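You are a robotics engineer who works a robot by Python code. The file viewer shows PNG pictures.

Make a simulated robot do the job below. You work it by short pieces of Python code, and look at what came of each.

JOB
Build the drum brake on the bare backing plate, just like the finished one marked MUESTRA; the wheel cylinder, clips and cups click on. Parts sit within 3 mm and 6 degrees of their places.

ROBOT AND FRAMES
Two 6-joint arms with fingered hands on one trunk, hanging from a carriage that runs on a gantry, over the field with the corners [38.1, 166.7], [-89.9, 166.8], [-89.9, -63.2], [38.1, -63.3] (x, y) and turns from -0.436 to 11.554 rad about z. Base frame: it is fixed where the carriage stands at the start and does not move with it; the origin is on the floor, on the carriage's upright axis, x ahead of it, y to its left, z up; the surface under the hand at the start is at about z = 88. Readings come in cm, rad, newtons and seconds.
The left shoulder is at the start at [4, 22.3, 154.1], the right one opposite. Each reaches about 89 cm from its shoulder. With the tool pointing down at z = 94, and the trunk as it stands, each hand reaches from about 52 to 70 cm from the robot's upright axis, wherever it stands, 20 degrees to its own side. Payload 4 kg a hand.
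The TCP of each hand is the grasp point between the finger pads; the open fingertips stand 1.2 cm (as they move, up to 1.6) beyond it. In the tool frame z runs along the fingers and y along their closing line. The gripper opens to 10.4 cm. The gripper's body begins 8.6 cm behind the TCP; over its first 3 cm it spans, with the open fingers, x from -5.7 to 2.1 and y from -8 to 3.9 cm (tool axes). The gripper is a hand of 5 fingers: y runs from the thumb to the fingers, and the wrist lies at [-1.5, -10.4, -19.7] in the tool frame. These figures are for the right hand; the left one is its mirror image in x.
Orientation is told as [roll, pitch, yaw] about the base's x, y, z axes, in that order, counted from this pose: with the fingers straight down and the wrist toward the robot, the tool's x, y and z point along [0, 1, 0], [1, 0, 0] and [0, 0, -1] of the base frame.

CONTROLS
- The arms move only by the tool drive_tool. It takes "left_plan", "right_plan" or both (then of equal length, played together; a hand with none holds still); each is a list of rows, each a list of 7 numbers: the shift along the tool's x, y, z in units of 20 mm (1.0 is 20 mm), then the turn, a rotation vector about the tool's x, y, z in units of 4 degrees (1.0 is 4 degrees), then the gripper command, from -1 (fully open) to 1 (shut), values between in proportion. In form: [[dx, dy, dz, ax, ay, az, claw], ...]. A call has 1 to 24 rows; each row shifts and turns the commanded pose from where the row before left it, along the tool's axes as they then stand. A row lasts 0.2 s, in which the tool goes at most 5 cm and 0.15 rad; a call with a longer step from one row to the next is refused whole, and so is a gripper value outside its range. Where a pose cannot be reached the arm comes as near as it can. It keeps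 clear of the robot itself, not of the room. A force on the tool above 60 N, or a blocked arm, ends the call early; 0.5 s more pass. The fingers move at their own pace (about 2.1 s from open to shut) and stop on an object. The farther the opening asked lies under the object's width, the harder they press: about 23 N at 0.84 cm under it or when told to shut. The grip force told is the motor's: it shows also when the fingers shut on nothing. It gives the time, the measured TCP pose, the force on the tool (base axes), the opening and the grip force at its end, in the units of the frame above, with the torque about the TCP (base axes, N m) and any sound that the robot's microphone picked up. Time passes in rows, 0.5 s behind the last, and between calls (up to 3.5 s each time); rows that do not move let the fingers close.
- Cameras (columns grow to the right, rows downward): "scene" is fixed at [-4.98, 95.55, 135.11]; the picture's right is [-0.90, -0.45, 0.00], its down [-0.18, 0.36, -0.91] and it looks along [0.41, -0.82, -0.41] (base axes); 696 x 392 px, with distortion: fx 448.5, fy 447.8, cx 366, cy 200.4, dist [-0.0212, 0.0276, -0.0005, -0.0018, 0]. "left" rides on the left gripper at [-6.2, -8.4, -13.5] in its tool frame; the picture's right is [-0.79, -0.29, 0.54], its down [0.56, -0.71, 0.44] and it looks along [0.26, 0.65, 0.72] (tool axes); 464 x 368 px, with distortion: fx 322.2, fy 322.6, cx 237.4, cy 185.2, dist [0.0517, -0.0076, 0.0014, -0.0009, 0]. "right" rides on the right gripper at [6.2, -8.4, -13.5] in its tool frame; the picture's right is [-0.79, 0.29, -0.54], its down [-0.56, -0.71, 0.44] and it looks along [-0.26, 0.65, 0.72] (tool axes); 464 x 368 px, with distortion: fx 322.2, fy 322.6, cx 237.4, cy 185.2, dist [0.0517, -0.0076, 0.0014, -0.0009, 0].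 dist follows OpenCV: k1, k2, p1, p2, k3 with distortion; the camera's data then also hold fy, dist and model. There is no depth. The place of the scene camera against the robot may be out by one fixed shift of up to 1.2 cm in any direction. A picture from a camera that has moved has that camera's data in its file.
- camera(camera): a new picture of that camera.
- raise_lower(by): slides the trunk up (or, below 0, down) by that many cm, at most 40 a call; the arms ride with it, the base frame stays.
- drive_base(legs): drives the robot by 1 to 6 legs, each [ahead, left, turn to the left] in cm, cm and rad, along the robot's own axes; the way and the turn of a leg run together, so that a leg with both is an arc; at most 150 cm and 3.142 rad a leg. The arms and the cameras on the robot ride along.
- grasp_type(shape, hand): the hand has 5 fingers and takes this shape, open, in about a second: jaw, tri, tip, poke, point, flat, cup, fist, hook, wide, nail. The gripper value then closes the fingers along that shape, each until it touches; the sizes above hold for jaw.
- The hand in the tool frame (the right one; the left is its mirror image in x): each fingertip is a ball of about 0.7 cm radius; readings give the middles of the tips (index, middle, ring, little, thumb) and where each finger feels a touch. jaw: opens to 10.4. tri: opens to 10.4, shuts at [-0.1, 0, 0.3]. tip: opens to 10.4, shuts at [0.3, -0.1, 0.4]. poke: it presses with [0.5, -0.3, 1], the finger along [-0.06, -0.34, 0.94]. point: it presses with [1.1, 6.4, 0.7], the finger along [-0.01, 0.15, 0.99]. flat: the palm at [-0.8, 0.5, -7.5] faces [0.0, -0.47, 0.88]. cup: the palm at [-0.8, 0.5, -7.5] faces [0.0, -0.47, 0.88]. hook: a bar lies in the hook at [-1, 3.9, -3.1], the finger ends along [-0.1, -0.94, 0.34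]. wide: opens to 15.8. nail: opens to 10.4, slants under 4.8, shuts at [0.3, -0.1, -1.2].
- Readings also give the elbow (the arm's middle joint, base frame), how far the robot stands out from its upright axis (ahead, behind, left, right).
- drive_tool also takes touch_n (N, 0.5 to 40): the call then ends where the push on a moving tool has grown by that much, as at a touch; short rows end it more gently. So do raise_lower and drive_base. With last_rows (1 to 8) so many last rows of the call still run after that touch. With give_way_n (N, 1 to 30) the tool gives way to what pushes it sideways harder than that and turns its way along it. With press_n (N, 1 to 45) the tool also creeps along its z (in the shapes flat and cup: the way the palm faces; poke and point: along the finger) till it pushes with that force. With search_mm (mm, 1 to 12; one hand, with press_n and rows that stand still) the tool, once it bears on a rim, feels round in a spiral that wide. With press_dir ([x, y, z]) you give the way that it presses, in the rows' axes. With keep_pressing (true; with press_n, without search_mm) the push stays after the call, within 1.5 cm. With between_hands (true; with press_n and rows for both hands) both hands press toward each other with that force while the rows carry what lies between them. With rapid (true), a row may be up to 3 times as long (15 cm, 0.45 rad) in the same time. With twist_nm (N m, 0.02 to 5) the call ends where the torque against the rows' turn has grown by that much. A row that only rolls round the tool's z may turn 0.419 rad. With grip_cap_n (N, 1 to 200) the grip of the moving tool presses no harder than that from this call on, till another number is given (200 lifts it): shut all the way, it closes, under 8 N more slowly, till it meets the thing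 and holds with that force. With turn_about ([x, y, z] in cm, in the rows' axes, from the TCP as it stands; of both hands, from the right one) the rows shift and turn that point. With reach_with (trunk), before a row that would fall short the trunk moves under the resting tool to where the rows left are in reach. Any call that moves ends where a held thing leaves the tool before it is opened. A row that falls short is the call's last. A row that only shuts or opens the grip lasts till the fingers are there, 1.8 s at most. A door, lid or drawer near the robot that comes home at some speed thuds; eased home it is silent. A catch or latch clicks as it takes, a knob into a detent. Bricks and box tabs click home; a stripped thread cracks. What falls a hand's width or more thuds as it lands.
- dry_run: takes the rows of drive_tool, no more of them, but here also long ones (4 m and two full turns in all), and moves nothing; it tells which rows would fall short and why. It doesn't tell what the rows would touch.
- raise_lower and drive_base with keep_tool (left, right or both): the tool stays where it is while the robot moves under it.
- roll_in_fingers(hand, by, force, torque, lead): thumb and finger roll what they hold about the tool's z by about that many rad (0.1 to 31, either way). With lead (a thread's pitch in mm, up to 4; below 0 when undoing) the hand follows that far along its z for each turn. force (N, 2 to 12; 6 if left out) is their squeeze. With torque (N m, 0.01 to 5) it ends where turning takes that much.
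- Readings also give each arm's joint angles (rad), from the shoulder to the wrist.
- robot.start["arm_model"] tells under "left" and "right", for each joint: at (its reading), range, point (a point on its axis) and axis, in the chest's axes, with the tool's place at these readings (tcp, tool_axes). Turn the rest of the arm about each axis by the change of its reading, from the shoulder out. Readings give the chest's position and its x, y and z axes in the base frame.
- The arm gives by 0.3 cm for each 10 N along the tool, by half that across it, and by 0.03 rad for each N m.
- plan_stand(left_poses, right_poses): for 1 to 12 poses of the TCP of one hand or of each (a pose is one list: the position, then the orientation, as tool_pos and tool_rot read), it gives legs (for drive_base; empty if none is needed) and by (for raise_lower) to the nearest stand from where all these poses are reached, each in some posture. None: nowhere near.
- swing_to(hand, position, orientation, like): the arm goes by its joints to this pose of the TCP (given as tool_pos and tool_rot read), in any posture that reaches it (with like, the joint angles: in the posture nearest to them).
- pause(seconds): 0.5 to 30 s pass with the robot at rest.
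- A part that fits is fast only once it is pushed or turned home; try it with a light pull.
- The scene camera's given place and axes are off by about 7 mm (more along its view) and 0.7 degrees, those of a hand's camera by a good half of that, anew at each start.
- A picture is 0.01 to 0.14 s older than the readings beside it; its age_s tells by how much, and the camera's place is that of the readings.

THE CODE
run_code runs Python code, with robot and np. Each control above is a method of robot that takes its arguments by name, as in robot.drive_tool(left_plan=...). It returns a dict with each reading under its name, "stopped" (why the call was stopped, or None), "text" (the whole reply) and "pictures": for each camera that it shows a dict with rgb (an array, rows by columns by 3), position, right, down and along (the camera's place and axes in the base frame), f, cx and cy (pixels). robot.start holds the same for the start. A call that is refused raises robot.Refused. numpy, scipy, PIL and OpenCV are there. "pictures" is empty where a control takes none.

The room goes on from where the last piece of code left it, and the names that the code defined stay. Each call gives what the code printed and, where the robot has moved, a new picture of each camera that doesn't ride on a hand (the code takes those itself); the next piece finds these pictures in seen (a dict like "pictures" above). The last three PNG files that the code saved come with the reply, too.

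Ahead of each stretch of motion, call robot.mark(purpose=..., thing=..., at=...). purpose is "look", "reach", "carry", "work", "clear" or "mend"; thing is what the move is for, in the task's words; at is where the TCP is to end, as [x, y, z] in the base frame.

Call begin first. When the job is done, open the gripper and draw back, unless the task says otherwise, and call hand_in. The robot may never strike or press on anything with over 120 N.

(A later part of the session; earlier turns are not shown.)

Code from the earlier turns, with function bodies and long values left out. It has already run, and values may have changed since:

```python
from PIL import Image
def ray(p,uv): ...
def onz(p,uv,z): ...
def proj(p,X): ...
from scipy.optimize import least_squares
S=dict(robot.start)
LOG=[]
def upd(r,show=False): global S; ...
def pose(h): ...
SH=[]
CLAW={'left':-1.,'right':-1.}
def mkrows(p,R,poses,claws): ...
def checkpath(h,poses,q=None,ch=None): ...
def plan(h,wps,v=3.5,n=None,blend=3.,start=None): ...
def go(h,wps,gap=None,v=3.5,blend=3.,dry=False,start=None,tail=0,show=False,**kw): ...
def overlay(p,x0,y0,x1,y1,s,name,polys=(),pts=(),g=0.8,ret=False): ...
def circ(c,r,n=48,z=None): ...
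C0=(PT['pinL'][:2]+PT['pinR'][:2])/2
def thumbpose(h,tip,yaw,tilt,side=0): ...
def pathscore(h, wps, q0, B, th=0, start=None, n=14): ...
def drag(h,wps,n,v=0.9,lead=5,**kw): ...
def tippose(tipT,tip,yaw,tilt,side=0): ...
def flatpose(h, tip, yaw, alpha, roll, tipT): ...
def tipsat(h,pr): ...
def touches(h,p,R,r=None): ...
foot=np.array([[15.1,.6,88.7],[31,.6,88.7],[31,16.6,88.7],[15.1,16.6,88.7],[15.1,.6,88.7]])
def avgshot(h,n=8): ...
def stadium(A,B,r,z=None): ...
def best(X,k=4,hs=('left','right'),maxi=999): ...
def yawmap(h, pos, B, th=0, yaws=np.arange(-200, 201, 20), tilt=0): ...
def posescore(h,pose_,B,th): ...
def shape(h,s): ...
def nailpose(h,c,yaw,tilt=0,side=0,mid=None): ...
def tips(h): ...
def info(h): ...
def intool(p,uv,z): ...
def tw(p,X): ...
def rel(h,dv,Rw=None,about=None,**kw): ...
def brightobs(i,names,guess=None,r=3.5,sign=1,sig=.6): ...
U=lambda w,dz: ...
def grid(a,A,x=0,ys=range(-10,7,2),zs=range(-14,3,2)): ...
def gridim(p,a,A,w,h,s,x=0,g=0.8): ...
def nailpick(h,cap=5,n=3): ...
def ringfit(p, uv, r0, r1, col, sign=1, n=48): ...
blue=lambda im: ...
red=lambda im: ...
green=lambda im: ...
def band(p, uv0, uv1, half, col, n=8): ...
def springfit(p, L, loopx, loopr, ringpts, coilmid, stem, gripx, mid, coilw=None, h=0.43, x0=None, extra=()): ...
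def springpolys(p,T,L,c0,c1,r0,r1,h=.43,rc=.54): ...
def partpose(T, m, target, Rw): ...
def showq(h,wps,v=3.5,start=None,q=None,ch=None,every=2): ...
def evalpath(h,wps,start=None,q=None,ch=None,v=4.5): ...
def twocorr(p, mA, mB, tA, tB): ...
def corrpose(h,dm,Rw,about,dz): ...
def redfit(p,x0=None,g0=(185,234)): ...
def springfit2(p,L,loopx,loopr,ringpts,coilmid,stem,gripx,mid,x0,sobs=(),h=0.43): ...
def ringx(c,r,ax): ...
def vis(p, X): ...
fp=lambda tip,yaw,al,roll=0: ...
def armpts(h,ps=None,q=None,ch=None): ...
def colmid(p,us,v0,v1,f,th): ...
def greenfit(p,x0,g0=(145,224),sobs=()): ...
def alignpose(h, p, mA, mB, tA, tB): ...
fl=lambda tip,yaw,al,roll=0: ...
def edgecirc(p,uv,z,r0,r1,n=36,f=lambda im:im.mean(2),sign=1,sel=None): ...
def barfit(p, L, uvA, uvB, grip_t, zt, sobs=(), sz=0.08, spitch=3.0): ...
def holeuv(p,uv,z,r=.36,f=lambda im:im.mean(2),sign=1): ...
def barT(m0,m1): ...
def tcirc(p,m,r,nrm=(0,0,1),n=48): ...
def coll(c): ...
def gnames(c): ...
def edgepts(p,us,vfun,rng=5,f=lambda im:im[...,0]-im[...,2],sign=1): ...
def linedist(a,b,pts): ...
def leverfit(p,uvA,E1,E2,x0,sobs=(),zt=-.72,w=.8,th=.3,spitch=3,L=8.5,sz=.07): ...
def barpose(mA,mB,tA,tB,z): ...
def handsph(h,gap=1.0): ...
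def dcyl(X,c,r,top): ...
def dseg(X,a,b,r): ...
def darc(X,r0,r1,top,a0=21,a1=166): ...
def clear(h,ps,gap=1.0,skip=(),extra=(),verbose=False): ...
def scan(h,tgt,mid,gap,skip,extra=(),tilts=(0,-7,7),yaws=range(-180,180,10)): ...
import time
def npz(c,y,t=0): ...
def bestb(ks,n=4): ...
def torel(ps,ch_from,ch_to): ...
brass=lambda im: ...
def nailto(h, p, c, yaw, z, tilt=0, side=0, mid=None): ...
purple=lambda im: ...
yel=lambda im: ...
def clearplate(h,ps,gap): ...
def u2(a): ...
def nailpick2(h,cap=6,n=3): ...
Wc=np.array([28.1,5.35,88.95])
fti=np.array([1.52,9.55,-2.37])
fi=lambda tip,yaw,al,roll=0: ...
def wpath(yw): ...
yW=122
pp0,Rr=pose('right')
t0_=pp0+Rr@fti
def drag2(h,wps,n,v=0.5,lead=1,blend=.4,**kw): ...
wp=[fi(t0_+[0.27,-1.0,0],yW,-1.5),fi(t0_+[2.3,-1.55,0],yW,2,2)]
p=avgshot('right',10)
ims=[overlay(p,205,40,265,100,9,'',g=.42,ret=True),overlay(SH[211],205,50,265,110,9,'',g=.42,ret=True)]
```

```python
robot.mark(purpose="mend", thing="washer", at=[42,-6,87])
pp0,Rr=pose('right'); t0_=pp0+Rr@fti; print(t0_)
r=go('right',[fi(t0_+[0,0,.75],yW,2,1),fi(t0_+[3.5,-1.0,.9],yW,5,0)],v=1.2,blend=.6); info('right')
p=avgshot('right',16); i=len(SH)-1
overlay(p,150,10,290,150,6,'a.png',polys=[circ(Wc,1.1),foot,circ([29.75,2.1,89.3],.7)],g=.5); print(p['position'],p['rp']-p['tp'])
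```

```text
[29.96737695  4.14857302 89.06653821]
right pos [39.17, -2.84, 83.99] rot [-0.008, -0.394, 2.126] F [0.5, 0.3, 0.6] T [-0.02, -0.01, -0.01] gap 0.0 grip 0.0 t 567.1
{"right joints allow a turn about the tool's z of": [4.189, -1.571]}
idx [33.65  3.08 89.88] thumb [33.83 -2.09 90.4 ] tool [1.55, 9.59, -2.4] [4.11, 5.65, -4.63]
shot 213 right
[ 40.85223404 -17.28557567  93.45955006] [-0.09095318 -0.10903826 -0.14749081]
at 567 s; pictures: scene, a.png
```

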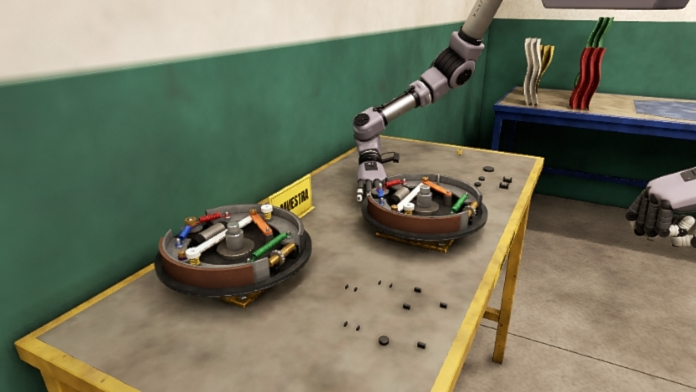

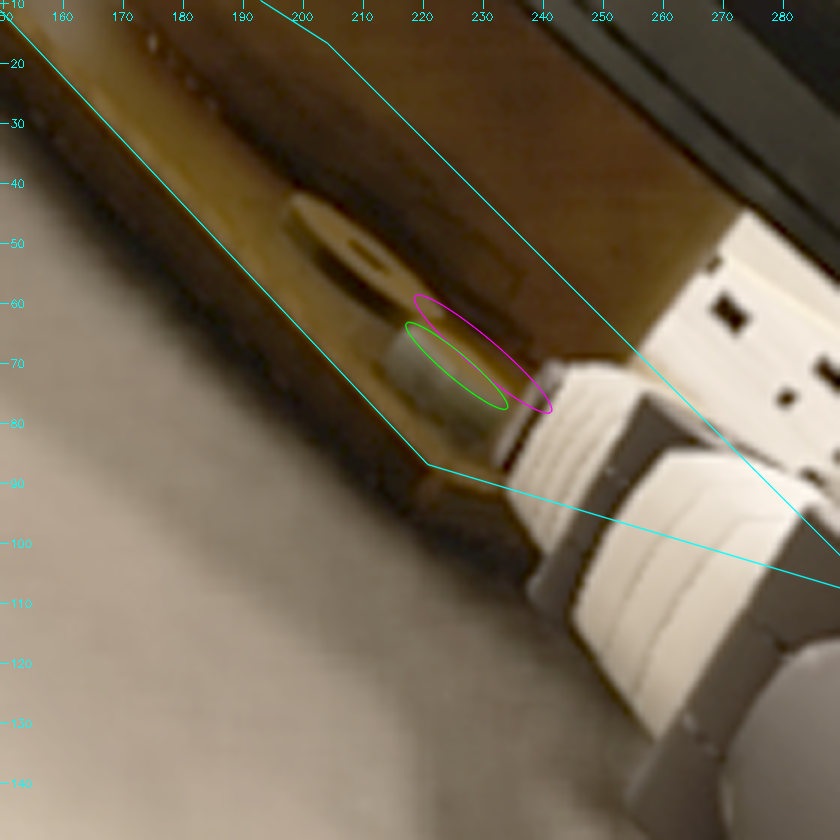

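```python
p=SH[213]
for z in (88.85,88.95,89.05):
    X=onz(p,(210.7,52.2),z); print(z,X.round(2),np.hypot(*(X[:2]-C0[:2])).round(2))
X=onz(p,(210.7,52.2),88.95)
ims=[overlay(p,190,34,240,94,13,'',g=.5,ret=True),overlay(p,190,34,240,94,13,'',polys=[circ(X,1.1),circ(X,1.1,z=88.68),circ(X,.3),circ([29.75,2.1,89.3],.7),circ(np.r_[C0[:2],88.68],4.3,n=200),foot],g=.5,ret=True)]
Image.fromarray(np.hstack(ims)).save('a.png')
overlay(SH[212],205,40,265,100,9,'b.png',polys=[circ(X+[0,0,.22],1.1)],g=.42)
```

```text
88.85 [26.22  4.87 88.85] 5.06
88.95 [26.54  4.39 88.95] 5.63
89.05 [26.85  3.91 89.05] 6.21
at 567 s; pictures: a.png, b.png
```

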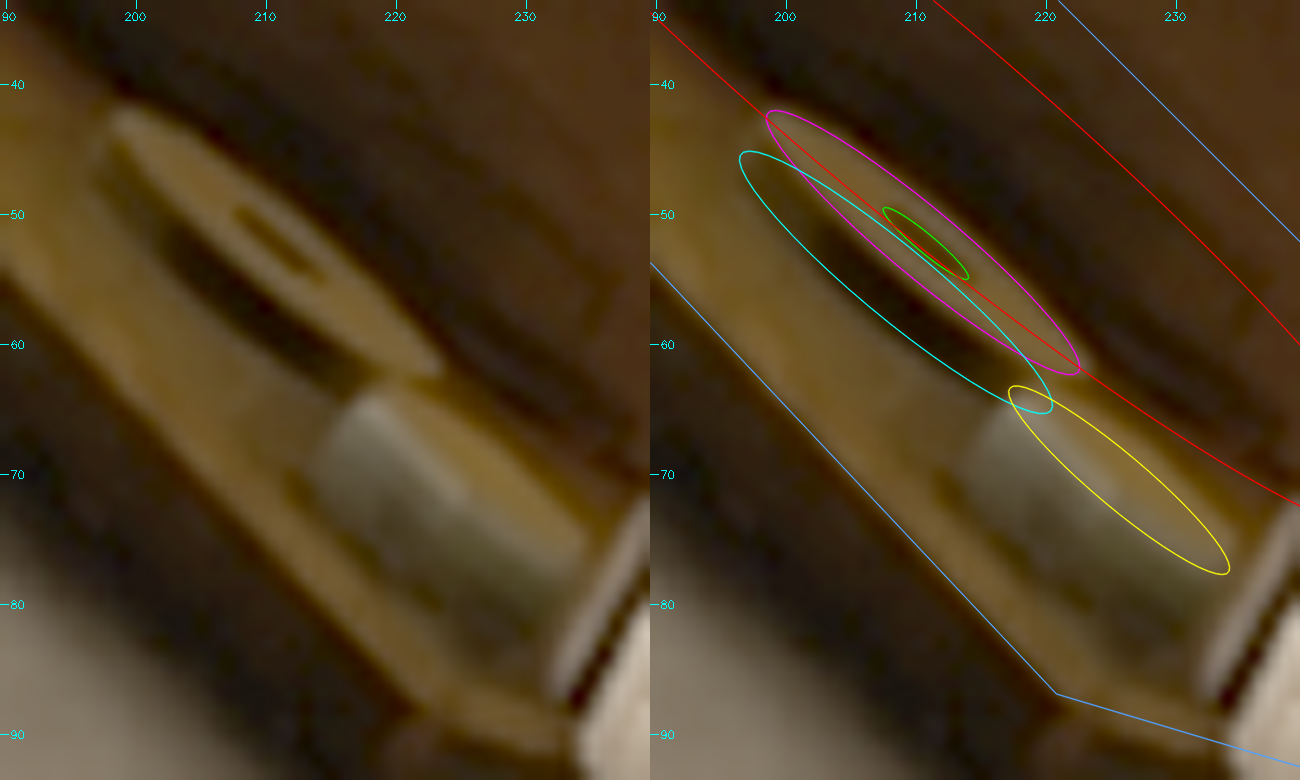

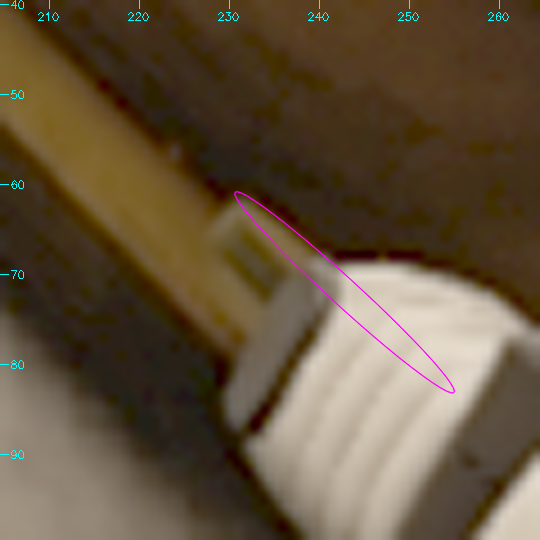

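```python
W2=np.array([26.6,4.3,88.95]); o_=p['rp']-p['tp']; print(o_)
ftc=fti+[0.08,0,0]
fc=lambda tip,yaw,al,roll=0:flatpose('right',np.array(tip,float)+[o_[0],o_[1],0],yaw,al,roll,ftc)
s0=W2+u2(124)*.42
robot.mark(purpose="reach", thing="washer", at=list(map(float,fc([s0[0],s0[1],89.45],yW,0,1.5)[0])))
r=go('right',[fc([30.3,4.7,89.9],yW,1),fc([s0[0],s0[1],89.8],yW,-1.5)],v=1.0,touch_n=2.5); info('right'); print(tips('right'))
p=avgshot('right',6); print(p['tp'],p['rp'], tw(p,ftc))
overlay(p,150,0,464,250,3,'a.png',polys=[circ(W2,1.1),foot,circ([29.75,2.1,89.3],.7)],g=.5)
```

```text
[-0.09095318 -0.10903826 -0.14749081]
STOPPED: stopped in row 11 (right hand): the force on the tool changed by as much as was asked; the commanded pose now lies on the row's line, as far along as the tool got
right pos [31.62, -0.66, 83.14] rot [0.009, -0.515, 2.125] F [0.0, -0.5, 0.0] T [0.05, 0.09, -0.04] gap 0.0 grip 0.1 t 571.4
{'right_touch': [None, [-0.6, 11.51, -1.94], None, None, None], "right joints allow a turn about the tool's z of": [1.222, -1.571], 'stopped in row 11 (right hand)': "the force on the tool changed by as much as was asked; the commanded pose now lies on the row's line, as far along as the tool got"}
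idx [26.55  4.62 89.96] thumb [26.97 -0.59 89.96] tool [1.55, 9.59, -2.4] [3.96, 5.54, -4.67]
touch [None, [27.37, 7.37, 90.49], None, None, None]
[[26.55  4.62 89.96]
 [28.11  7.   90.18]
 [30.8   7.42 89.59]
 [34.13  6.55 89.95]
 [26.97 -0.59 89.96]]
shot 214 right
[31.50515335 -0.7227562  83.32424156] [31.62 -0.66 83.14] [26.39331718  4.49041216 90.11183367]
at 571 s; pictures: scene, a.png
```

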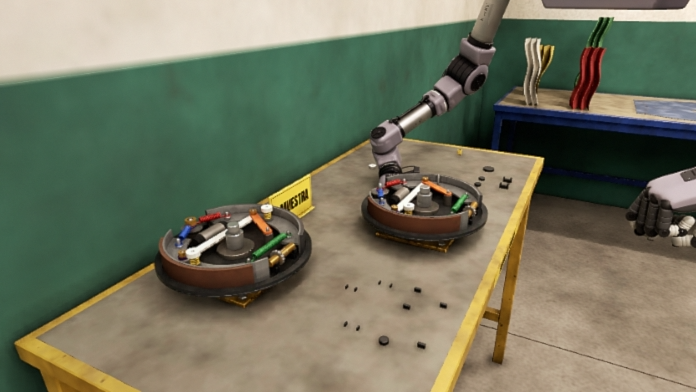

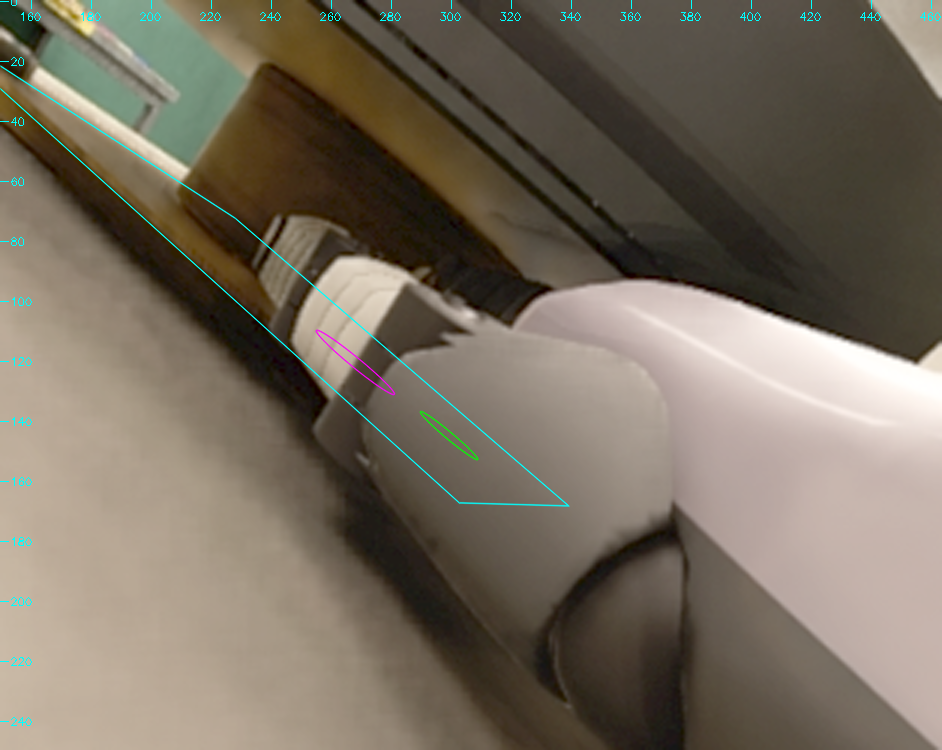

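```python
pp0,Rr=pose('right'); t0_=pp0+Rr@ftc
fr=lambda dv,al,roll,yaw=yW:flatpose('right',t0_+np.array(dv,float),yaw,al,roll,ftc)
r=go('right',[fr([0.06,-0.1,-.55],-0.3,1.5)],v=.3,tail=2); info('right'); print(tips('right'),r.get('right_mean force'))
p=avgshot('right',4); print(tw(p,ftc))
```

```text
right pos [31.85, -0.76, 82.89] rot [-0.035, -0.497, 2.146] F [0.0, -0.7, 0.9] T [0.09, 0.03, 0.0] gap 0.0 grip 0.0 t 573.6
{'left_mean force': [-0.03, 0.01, -0.4], 'right_mean force': [-0.23, -0.14, 1.55], 'right_touch': [[1.63, 9.42, -2.04], None, None, None, None], "right joints allow a turn about the tool's z of": [1.047, -1.571]}
idx [26.52  4.51 89.71] thumb [26.92 -0.73 89.51] tool [1.52, 9.69, -2.56] [3.96, 5.54, -4.67]
touch [[26.43, 4.47, 89.12], None, None, None, None]
[[26.52  4.51 89.71]
 [28.08  6.68 89.66]
 [30.65  7.29 90.08]
 [34.08  6.41 89.84]
 [26.92 -0.73 89.51]] [-0.23, -0.14, 1.55]
shot 215 right
[26.47706241  4.61398672 89.55933613]
at 574 s; pictures: scene
```

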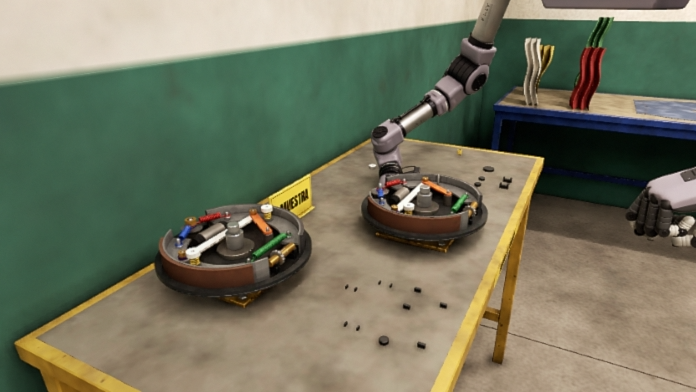

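```python
robot.mark(purpose="work", thing="washer", at=[44.0,-6.0,84.0])
pp0,Rr=pose('right'); t0_=pp0+Rr@ftc; print(t0_)
r=go('right',[fr([0.55,-0.85,-.05],0,1.5),fr([2.1,0.4,-.08],1.5,2.5),fr([4.1,0.45,-.1],3.5,3.5)],v=.35,blend=.15,tail=2); info('right'); print(tips('right'),r.get('right_mean force'))
p=avgshot('right',12); print(tw(p,ftc))
overlay(p,170,20,310,160,6,'a.png',polys=[circ(W2,1.1),foot,circ([29.75,2.1,89.3],.7)],g=.5)
```

```text
[26.47181225  4.44359398 89.47612984]
right pos [36.56, -0.47, 83.33] rot [-0.067, -0.426, 2.159] F [0.0, -0.1, 0.8] T [0.07, 0.05, 0.04] gap 9.6 grip 0.0 t 577.7
{'left_mean force': [0.18, -0.27, -0.11], 'right_mean force': [-0.63, 0.11, 1.47], 'right_touch': [[1.63, 9.29, -1.87], None, None, None, None], "right joints allow a turn about the tool's z of": [1.047, -1.571]}
idx [30.86  4.98 89.34] thumb [31.22 -0.15 89.62] tool [1.56, 9.49, -2.4] [3.96, 5.54, -4.67]
touch [[30.81, 4.99, 88.77], None, None, None, None]
[[30.86  4.98 89.34]
 [32.39  7.26 89.52]
 [35.06  7.86 89.71]
 [38.36  7.   90.09]
 [31.22 -0.15 89.62]] [-0.63, 0.11, 1.47]
shot 216 right
[30.70535032  4.8832958  89.42051645]
at 578 s; pictures: scene, a.png
```

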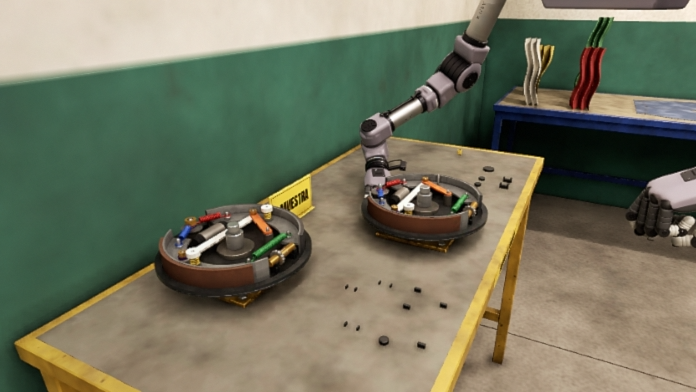

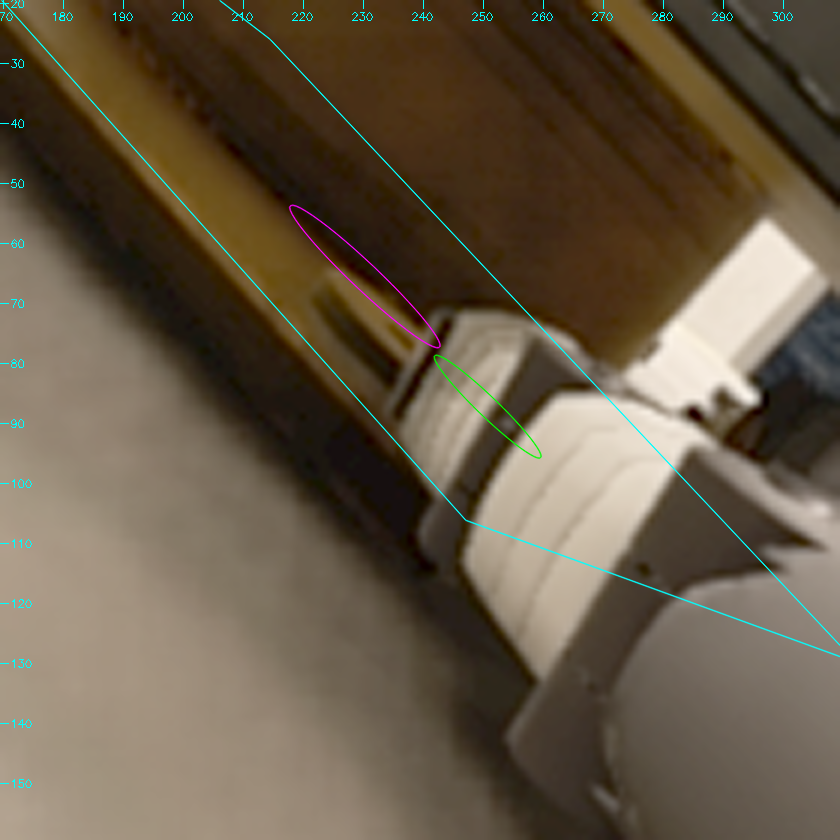

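```python
robot.mark(purpose="mend", thing="washer", at=[40,-3,84.5])
pp0,Rr=pose('right'); t0_=pp0+Rr@ftc
r=go('right',[fr([0,0,.6],3.5,2),fr([3.0,-1.0,.8],7,0)],v=1.2,blend=.5); info('right')
p=avgshot('right',16); i=len(SH)-1
overlay(p,160,20,260,120,9,'a.png',polys=[circ(W2,1.1),foot,circ([29.75,2.1,89.3],.7)],g=.5); print(p['position'],p['rp']-p['tp'])
```

```text
right pos [39.25, -1.99, 84.57] rot [-0.001, -0.362, 2.128] F [0.2, 0.2, 0.2] T [0.01, 0.0, 0.0] gap 9.6 grip 0.1 t 579.3
{"right joints allow a turn about the tool's z of": [4.189, -1.571]}
idx [33.73  4.1  90.33] thumb [34.02 -1.09 90.9 ] tool [1.46, 9.6, -2.52] [3.96, 5.54, -4.67]
shot 217 right
[ 40.77104379 -16.25053281  94.289177  ] [-0.00723455  0.01200576  0.07661847]
at 579 s; pictures: scene, a.png
```

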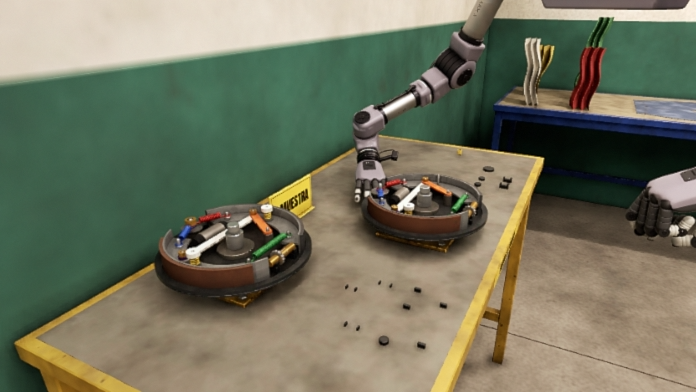

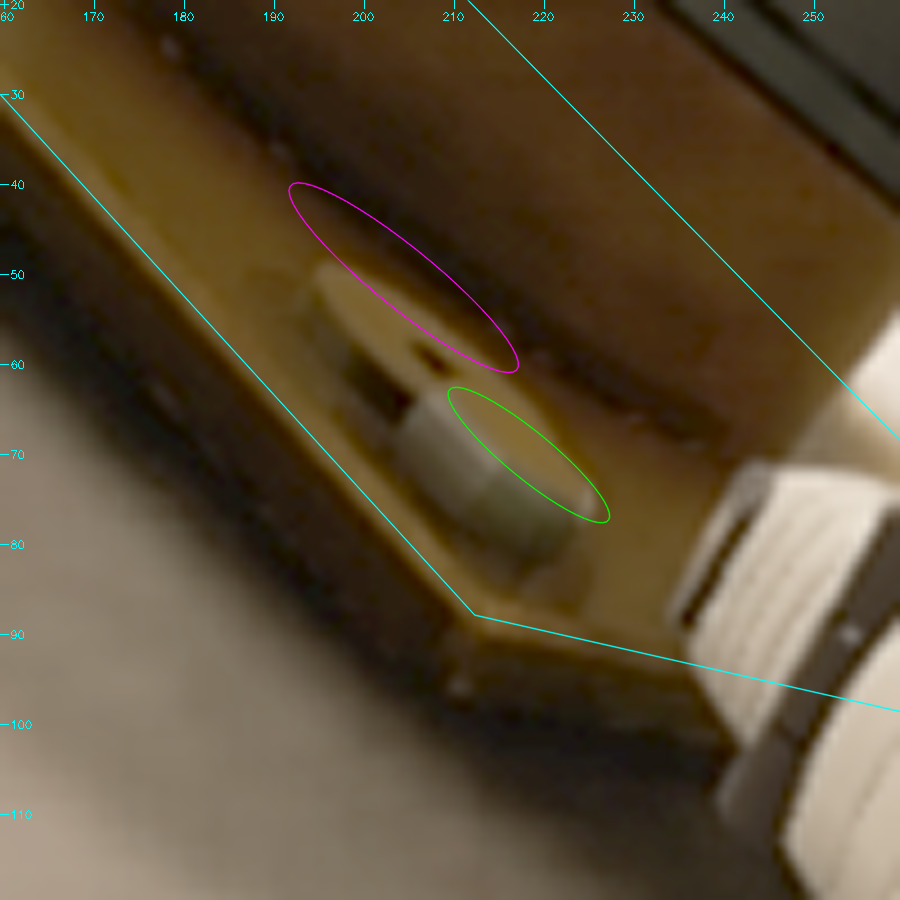

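```python
p=SH[217]
for z in (88.9,88.95,89.0):
    X=onz(p,(207.5,59.0),z); print(z,X.round(2),np.linalg.norm(X[:2]-[29.75,2.1]).round(2))
print('bolt',onz(p,(216.7,70.0),89.3),'corner',onz(p,(213,88.8),88.7))
X=onz(p,(207.5,59.0),88.95)
ims=[overlay(p,185,40,235,100,13,'',g=.5,ret=True),overlay(p,185,40,235,100,13,'',polys=[circ(X,1.1),circ(X,1.1,z=88.68),circ(X,.3),circ([29.75,2.1,89.3],.8),foot],g=.5,ret=True)]
Image.fromarray(np.hstack(ims)).save('a.png')
overlay(SH[216],205,40,265,100,9,'b.png',polys=[circ(X,1.1),foot],g=.42)
print(proj(p,tw(p,[3.99,5.62,-4.68])))
```

```text
88.9 [27.74  3.47 88.9 ] 2.43
88.95 [27.86  3.29 88.95] 2.23
89.0 [27.98  3.11 89.  ] 2.03
bolt [29.82081744  1.82292307 89.3       ] corner [31.09205362  0.58370741 88.7       ]
[255.27394394  89.06096531]
at 579 s; pictures: a.png, b.png
```

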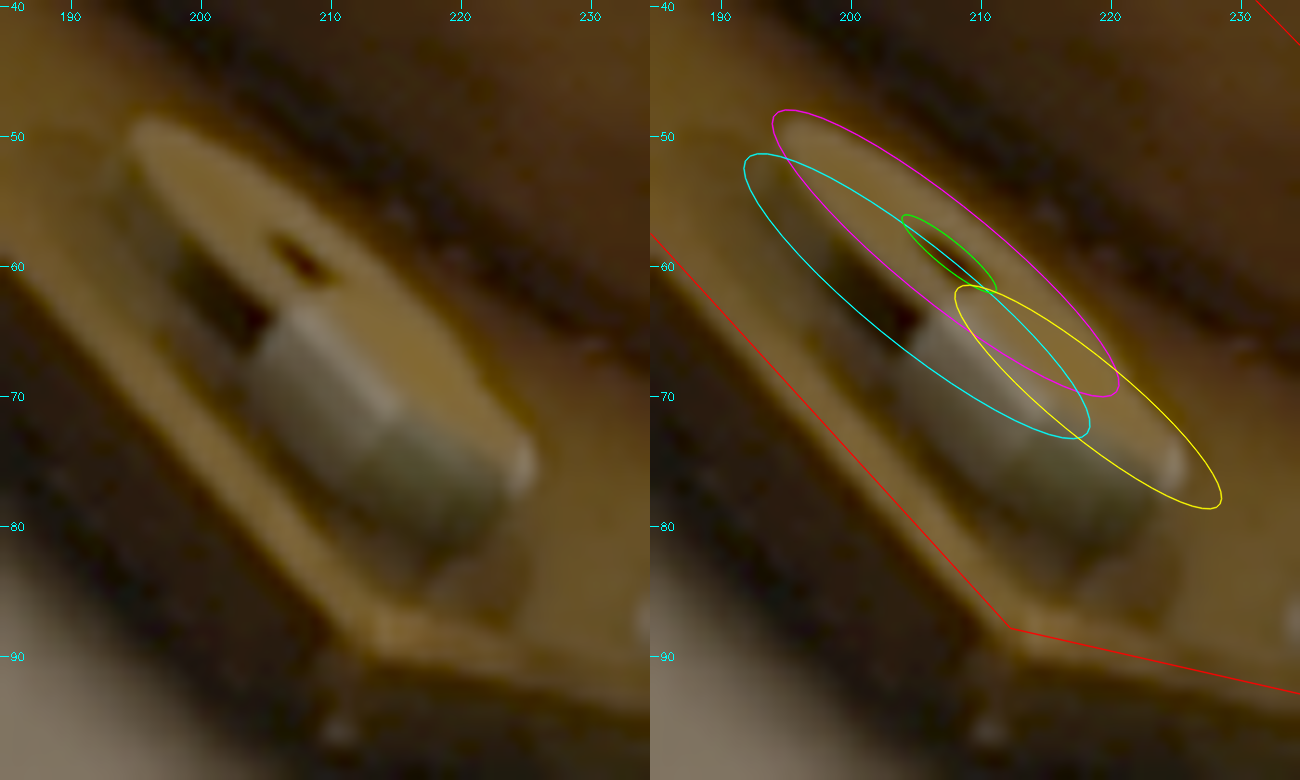

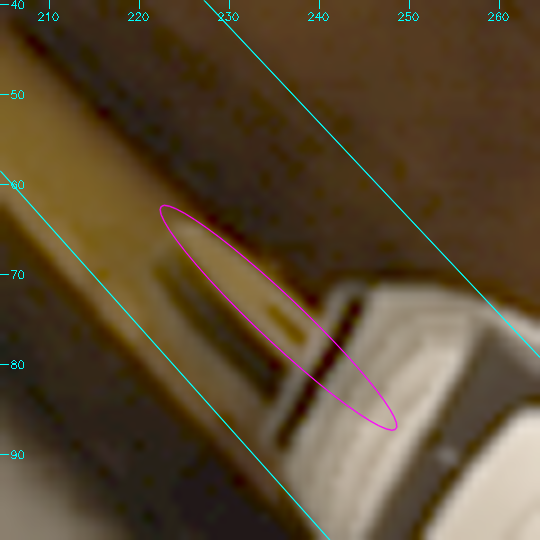

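```python
def simpush(path,N=300,seed=0,W0=(27.8,3.35),walls=True,mu=None):
    rg=np.random.default_rng(seed); e1=u2(-56)[:2]; e2=np.array([-e1[1],e1[0]])
    Wv=np.array(W0)+np.outer(rg.normal(0,.25,N),e1)+np.outer(rg.normal(0,.06,N),e2); bolt=np.array([29.75,2.1])
    off=rg.normal(0,.12,(N,2)); mu=rg.uniform(.3,.9,N); pts=[]
    for a,b in zip(path[:-1],path[1:]):
        n=max(1,int(np.linalg.norm(np.array(b)-a)/.05)); pts+= [np.array(a)+(np.array(b)-a)*k/n for k in range(1,n+1)]
    prev=np.array(path[0],float); k_=.75**2/(.75**2+1.1**2)
    for f in pts:
        v=f-prev; prev=f; F=f+off; dd=Wv-F; L=np.linalg.norm(dd,axis=1); nn=dd/L[:,None]; tt=np.c_[-nn[:,1],nn[:,0]]
        pen=np.clip(1.64-L,0,.06); vt=(tt@v)*k_; vt=np.clip(vt,-mu*pen,mu*pen)
        Wv=Wv+nn*pen[:,None]+tt*vt[:,None]
        db=Wv-bolt; Lb=np.linalg.norm(db,axis=1); Wv=Wv+db/Lb[:,None]*np.clip(1.87-Lb,0,None)[:,None]
    return Wv
def okpath(path,mo=np.array([1.55,2.25])):
    for a,b in zip(path[:-1],path[1:]):
        for t in np.linspace(0,1,8):
            f=np.array(a)*(1-t)+np.array(b)*t
            if np.linalg.norm(f+mo-[29.75,2.1])<1.6 or np.linalg.norm(f-[29.75,2.1])<1.6: return False
    return True
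rg=np.random.default_rng(3); res=[]; t0=time.time()
while time.time()-t0<40:
    path=[(rg.uniform(27.2,28.6),5.6),(rg.uniform(27.0,28.3),3.7),(rg.uniform(26.8,28.2),2.4),(rg.uniform(26.2,28.0),1.2),(rg.uniform(25.6,26.8),0.0)]
    if not okpath(path): continue
    Wv=simpush(path); res.append((round(float((Wv[:,1]<.3).mean()),2),round(float((Wv[:,1]<-.4).mean()),2),np.round(path,2).tolist(),np.median(Wv,0).round(2).tolist()))
res.sort(key=lambda r:-r[0]-.3*r[1]); print(len(res))
for r_1 in res[:8]: print(r_1)
```

```text
1219
(1.0, 0.99, [[27.39, 5.6], [28.19, 3.7], [28.1, 2.4], [27.07, 1.2], [26.46, 0.0]], [27.17, -1.41])
(1.0, 0.97, [[27.41, 5.6], [28.25, 3.7], [27.79, 2.4], [27.16, 1.2], [26.38, 0.0]], [27.25, -1.34])
(1.0, 0.96, [[27.28, 5.6], [28.2, 3.7], [28.08, 2.4], [27.22, 1.2], [25.87, 0.0]], [27.1, -1.11])
(1.0, 0.96, [[27.44, 5.6], [28.26, 3.7], [27.43, 2.4], [26.87, 1.2], [26.59, 0.0]], [27.64, -1.24])
(1.0, 0.95, [[27.6, 5.6], [28.28, 3.7], [27.82, 2.4], [27.04, 1.2], [26.49, 0.0]], [27.0, -1.39])
(1.0, 0.94, [[27.42, 5.6], [28.21, 3.7], [28.01, 2.4], [26.62, 1.2], [26.35, 0.0]], [27.37, -1.25])
(1.0, 0.94, [[27.23, 5.6], [28.23, 3.7], [27.72, 2.4], [27.08, 1.2], [26.21, 0.0]], [27.41, -1.1])
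(1.0, 0.94, [[27.32, 5.6], [28.08, 3.7], [27.89, 2.4], [27.21, 1.2], [26.26, 0.0]], [27.49, -1.08])
at 579 s; pictures: none, as the robot has not moved
```

```python
path=[(27.65,5.6),(28.2,3.7),(27.95,2.4),(27.1,1.2),(26.45,0.0)]
Wv=simpush(path); print(okpath(path),(Wv[:,1]<.3).mean(),(Wv[:,1]<-.4).mean(),np.median(Wv,0))
o_=np.zeros(3)
robot.mark(purpose="reach", thing="washer", at=list(map(float,fc([27.65,5.6,89.2],yW,2.2,2)[0])))
r=go('right',[fc([30.8,5.5,89.85],yW,2,1),fc([27.7,5.6,89.6],yW,0,1.5)],v=1.0,touch_n=2.5); info('right')
if not r.get('stopped'):
    pp0,Rr=pose('right'); t0_=pp0+Rr@ftc; print(t0_)
    r=go('right',[fr([0,0,-.42],2.2,2)],v=.3,tail=2); info('right'); print(tips('right'),r.get('right_mean force'))
p=avgshot('right',4); print(tw(p,ftc))
```

```text
True 0.9966666666666667 0.9366666666666666 [26.96100177 -1.36563502]
right pos [33.1, 0.19, 82.95] rot [-0.027, -0.486, 2.143] F [0.1, 0.6, -0.3] T [0.0, 0.01, 0.01] gap 9.6 grip 0.1 t 582.7
{"right joints allow a turn about the tool's z of": [1.047, -1.571]}
idx [27.85  5.53 89.63] thumb [28.17  0.31 89.57] tool [1.46, 9.6, -2.52] [3.96, 5.54, -4.67]
[27.71744074  5.47503226 89.46735297]
right pos [33.2, 0.17, 82.97] rot [-0.036, -0.461, 2.147] F [-0.1, 0.3, 1.5] T [0.06, 0.03, 0.01] gap 0.0 grip 0.1 t 584.8
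{'left_mean force': [-0.07, 0.31, -0.12], 'right_mean force': [0.19, -0.41, 1.48], 'right_touch': [[1.63, 9.4, -1.95], None, None, None, None], "right joints allow a turn about the tool's z of": [1.047, -1.571]}
idx [27.81  5.62 89.45] thumb [28.13  0.4  89.49] tool [1.46, 9.6, -2.52] [3.96, 5.54, -4.67]
touch [[27.65, 5.6, 88.84], None, None, None, None]
[[27.81  5.62 89.45]
 [29.26  7.96 89.57]
 [31.97  8.4  89.52]
 [35.28  7.55 89.75]
 [28.13  0.4  89.49]] [0.19, -0.41, 1.48]
shot 218 right
[27.74664399  5.48488083 89.34598518]
at 585 s; pictures: scene
```

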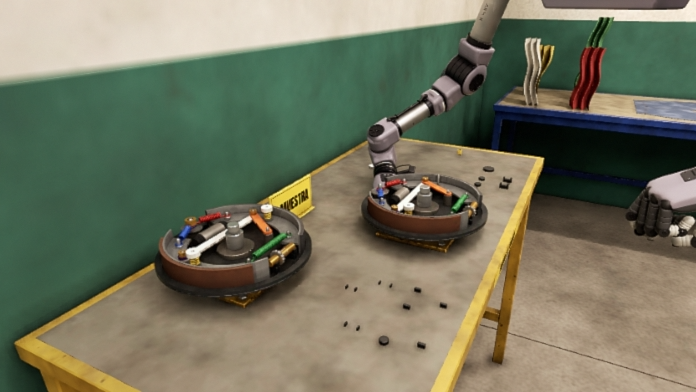

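```python
robot.mark(purpose="work", thing="washer", at=[32.2,-5.6,83.3])
pp0,Rr=pose('right'); t0_=pp0+Rr@ftc; print(t0_)
wp=[fr([0.48,-1.9,-.08],3,2.5),fr([0.22,-3.2,-.08],4,3.5),fr([-0.62,-4.4,-.08],5,5),fr([-1.27,-5.6,-.2],6.5,7)]
r=go('right',wp,v=.4,blend=.3,tail=2,touch_n=8); info('right'); print(tips('right'),r.get('right_mean force'))
p=avgshot('right',8); print(tw(p,ftc))
overlay(p,150,0,464,250,3,'a.png',polys=[circ([27,-1.35,88.33],1.1),foot,circ([29.75,2.1,89.3],.7)],g=.5)
```

```text
[27.68768408  5.56239442 89.28789963]
right pos [32.68, -5.65, 83.67] rot [-0.133, -0.371, 2.176] F [0.0, 0.3, 0.5] T [0.05, 0.06, -0.03] gap 0.0 grip 0.0 t 589.3
{'left_mean force': [0.14, 0.12, 0.06], 'right_mean force': [0.11, 0.61, 1.89], 'right_touch': [None, [-0.83, 10.39, -1.33], None, None, None], "right joints allow a turn about the tool's z of": [1.047, -1.745]}
idx [2.655e+01 2.000e-02 8.917e+01] thumb [26.85 -5.21 89.5 ] tool [1.51, 9.59, -2.39] [3.96, 5.54, -4.67]
touch [None, [28.0, 2.26, 88.77], None, None, None]
[[ 2.655e+01  2.000e-02  8.917e+01]
 [ 2.807e+01  2.300e+00  8.933e+01]
 [ 3.075e+01  2.760e+00  8.981e+01]
 [ 3.400e+01  1.880e+00  9.047e+01]
 [ 2.685e+01 -5.210e+00  8.950e+01]] [0.11, 0.61, 1.89]
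shot 219 right
[ 2.63993457e+01 -3.41324840e-02  8.90963911e+01]
at 589 s; pictures: scene, a.png
```

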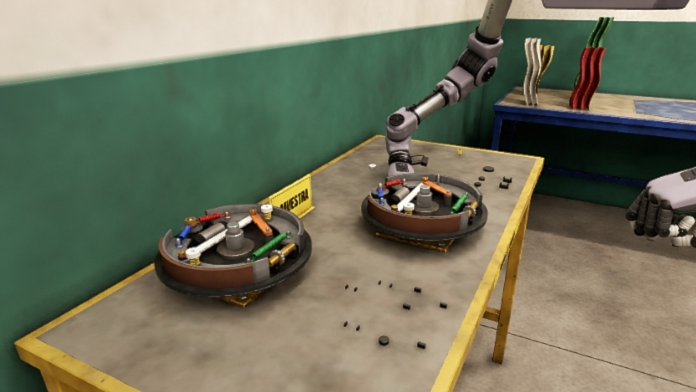

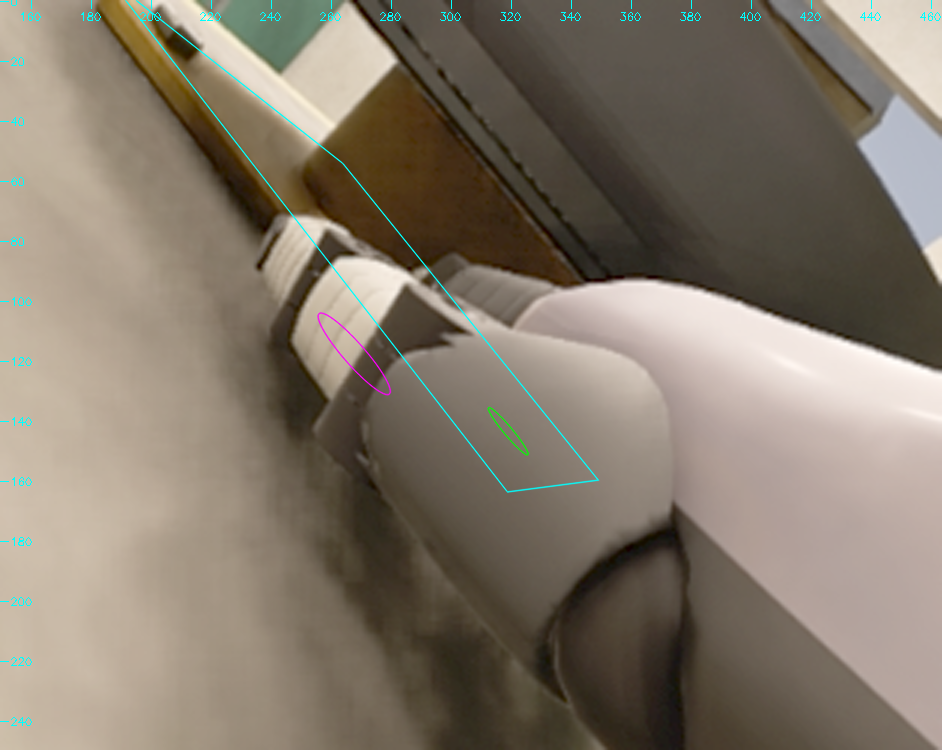

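```python
pp0,Rr=pose('right'); t0_=pp0+Rr@ftc
robot.mark(purpose="look", thing="washer", at=[38.5,-9.5,85.5])
r=go('right',[fr([0,-.3,.95],5,6),fr([2.0,-2.5,1.3],8,4),fr([5.0,-3.5,2.3],9,0)],v=1.3,blend=.8,touch_n=4); info('right')
p=avgshot('right',12); i=len(SH)-1
overlay(p,120,20,280,180,6,'a.png',polys=[circ([27,-1.35,88.33],1.1),foot,circ([29.75,2.1,89.3],.7)],g=.55); print(p['position'],p['rp']-p['tp'])
```

```text
STOPPED: stopped in row 3 (right hand): the force on the tool changed by as much as was asked; the commanded pose now lies on the row's line, as far along as the tool got
right pos [32.76, -5.66, 83.74] rot [-0.137, -0.366, 2.181] F [0.2, 0.0, 1.2] T [0.02, -0.01, 0.01] gap 0.0 grip 0.0 t 590.3
{'right_touch': [None, [-0.9, 10.25, -1.19], None, None, None], "right joints allow a turn about the tool's z of": [1.047, -1.745], 'stopped in row 3 (right hand)': "the force on the tool changed by as much as was asked; the commanded pose now lies on the row's line, as far along as the tool got"}
idx [26.58  0.   89.19] thumb [26.9  -5.23 89.54] tool [1.51, 9.59, -2.39] [3.96, 5.54, -4.67]
touch [None, [28.14, 2.22, 88.62], None, None, None]
shot 220 right
[ 33.33545018 -20.54209374  92.49678107] [-0.01285475 -0.07621943  0.0296917 ]
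at 590 s; pictures: scene, a.png
```

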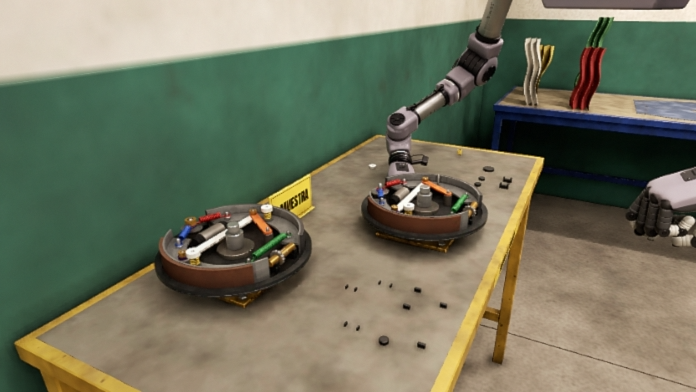

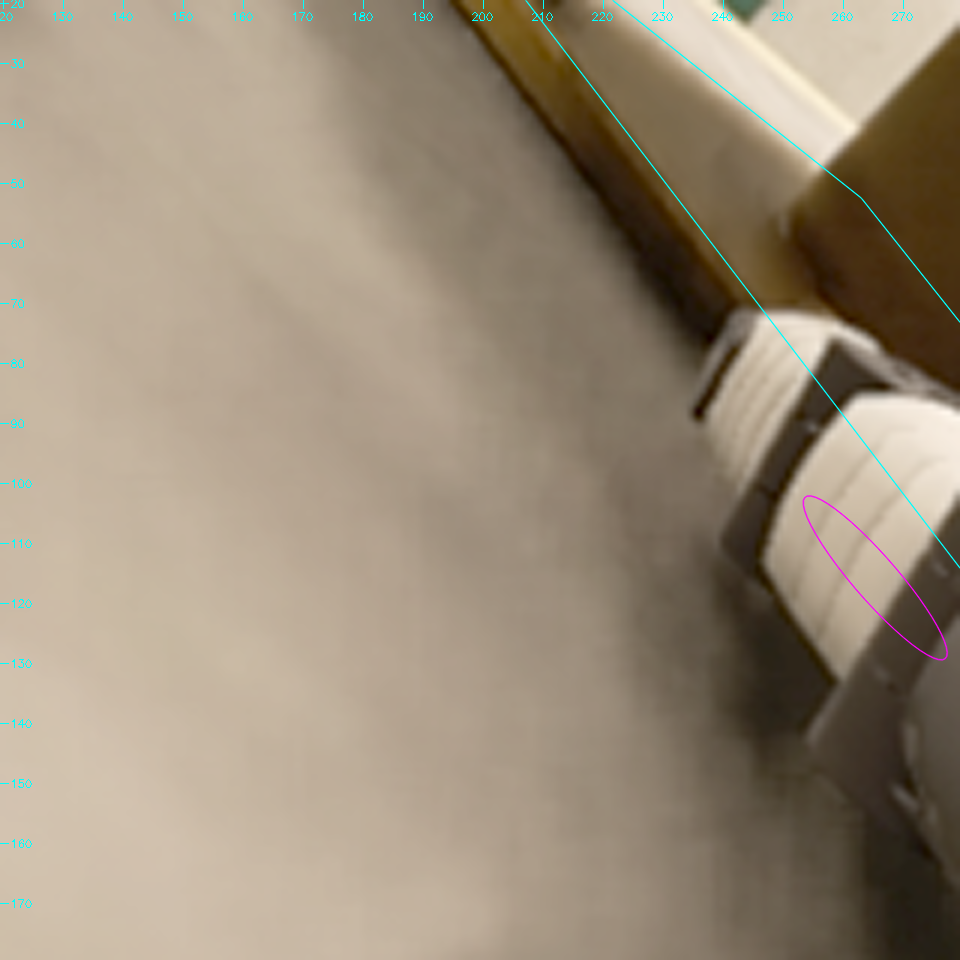

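```python
pp0,Rr=pose('right'); t0_=pp0+Rr@ftc; print(t0_)
r=go('right',[fr([0,-0.7,.15],5,3.5),fr([0.1,-2.8,.55],6,2),fr([2.0,-4.0,1.3],8,1),fr([5.0,-4.5,2.5],9,0)],v=1.1,blend=.8,touch_n=5); info('right')
p=avgshot('right',12); i=len(SH)-1
overlay(p,120,20,280,180,6,'a.png',polys=[circ([27,-1.35,88.33],1.1),foot,circ([29.75,2.1,89.3],.7)],g=.55); print(p['position'],p['rp']-p['tp'])
```

```text
[ 2.65224291e+01 -7.01064690e-02  8.91460336e+01]
right pos [37.23, -10.8, 86.22] rot [0.0, -0.331, 2.127] F [0.3, -0.3, -0.2] T [-0.01, 0.02, 0.02] gap 0.0 grip 0.0 t 594.7
{"right joints allow a turn about the tool's z of": [4.014, -1.745]}
idx [31.57 -4.55 91.6 ] thumb [31.9  -9.73 92.44] tool [1.51, 9.59, -2.39] [3.96, 5.54, -4.67]
shot 221 right
[ 38.55786846 -24.83667261  96.52726966] [-0.00738289  0.02549241 -0.1478948 ]
at 595 s; pictures: scene, a.png
```

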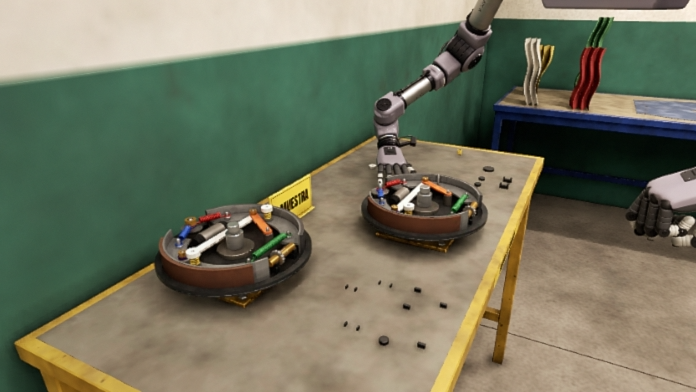

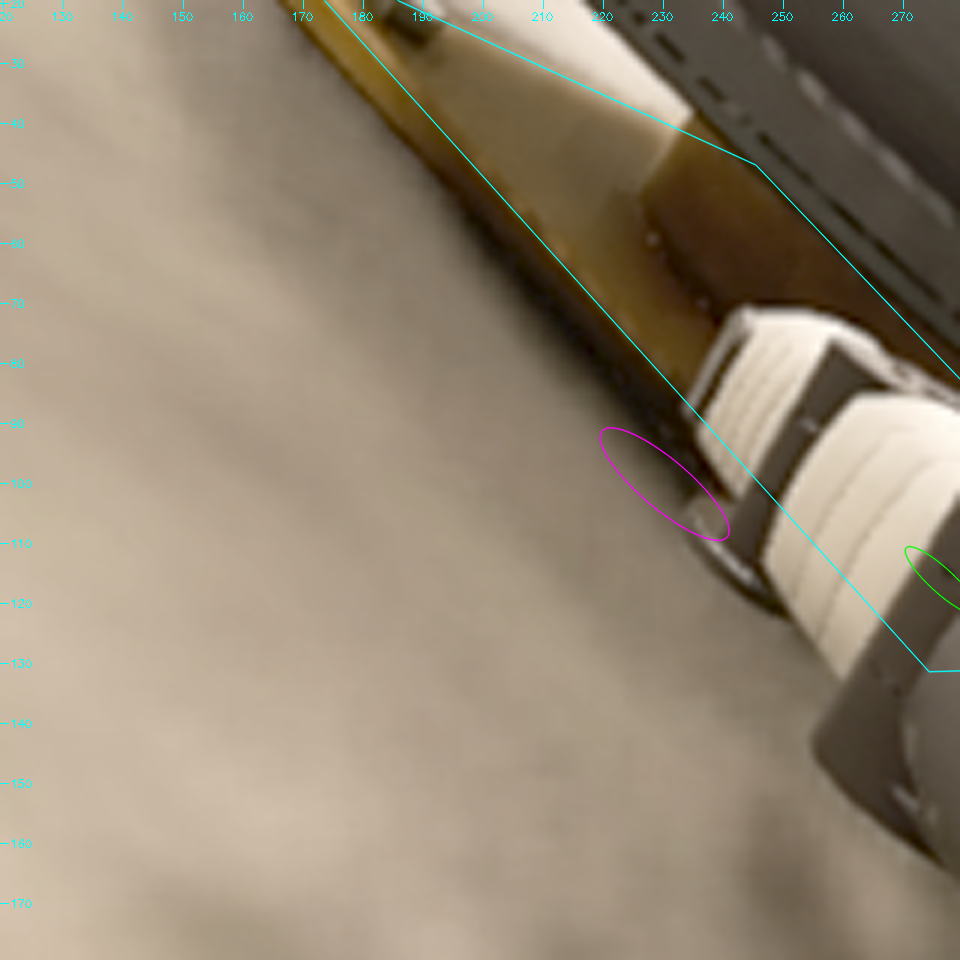

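```python
p=SH[221]
pts_=np.array([[234.6,103.8],[236.5,108.5],[240,112.8],[244.5,116.8],[238,102.3]])
Pw=np.array([onz(p,u,88.3) for u in pts_]); s_=least_squares(lambda c:np.linalg.norm(Pw[:,:2]-c,axis=1)-1.07,[28.5,-.9]); print(Pw.round(2),s_.x,s_.fun.round(2))
X=np.r_[s_.x,88.33]
footb=foot.copy(); footb[:,2]=88.07
ims=[overlay(p,215,80,270,135,12,'',g=.55,ret=True),overlay(p,215,80,270,135,12,'',polys=[circ(X,1.1),circ(X,1.1,z=88.07),foot,footb],g=.55,ret=True)]
Image.fromarray(np.hstack(ims)).save('a.png'); print(S['right_fingertips'])
```

```text
[[27.38 -1.09 88.3 ]
 [27.97 -1.51 88.3 ]
 [28.47 -1.57 88.3 ]
 [28.92 -1.4  88.3 ]
 [27.12 -0.19 88.3 ]] [28.22739268 -0.50001189] [-0.04 -0.03  0.02  0.06  0.08]
[[1.51, 9.59, -2.39], [-1.02, 10.51, -1.93], [-3.54, 9.7, -2.37], [-5.9, 7.54, -3.61], [3.96, 5.54, -4.67]]
at 595 s; pictures: a.png
```

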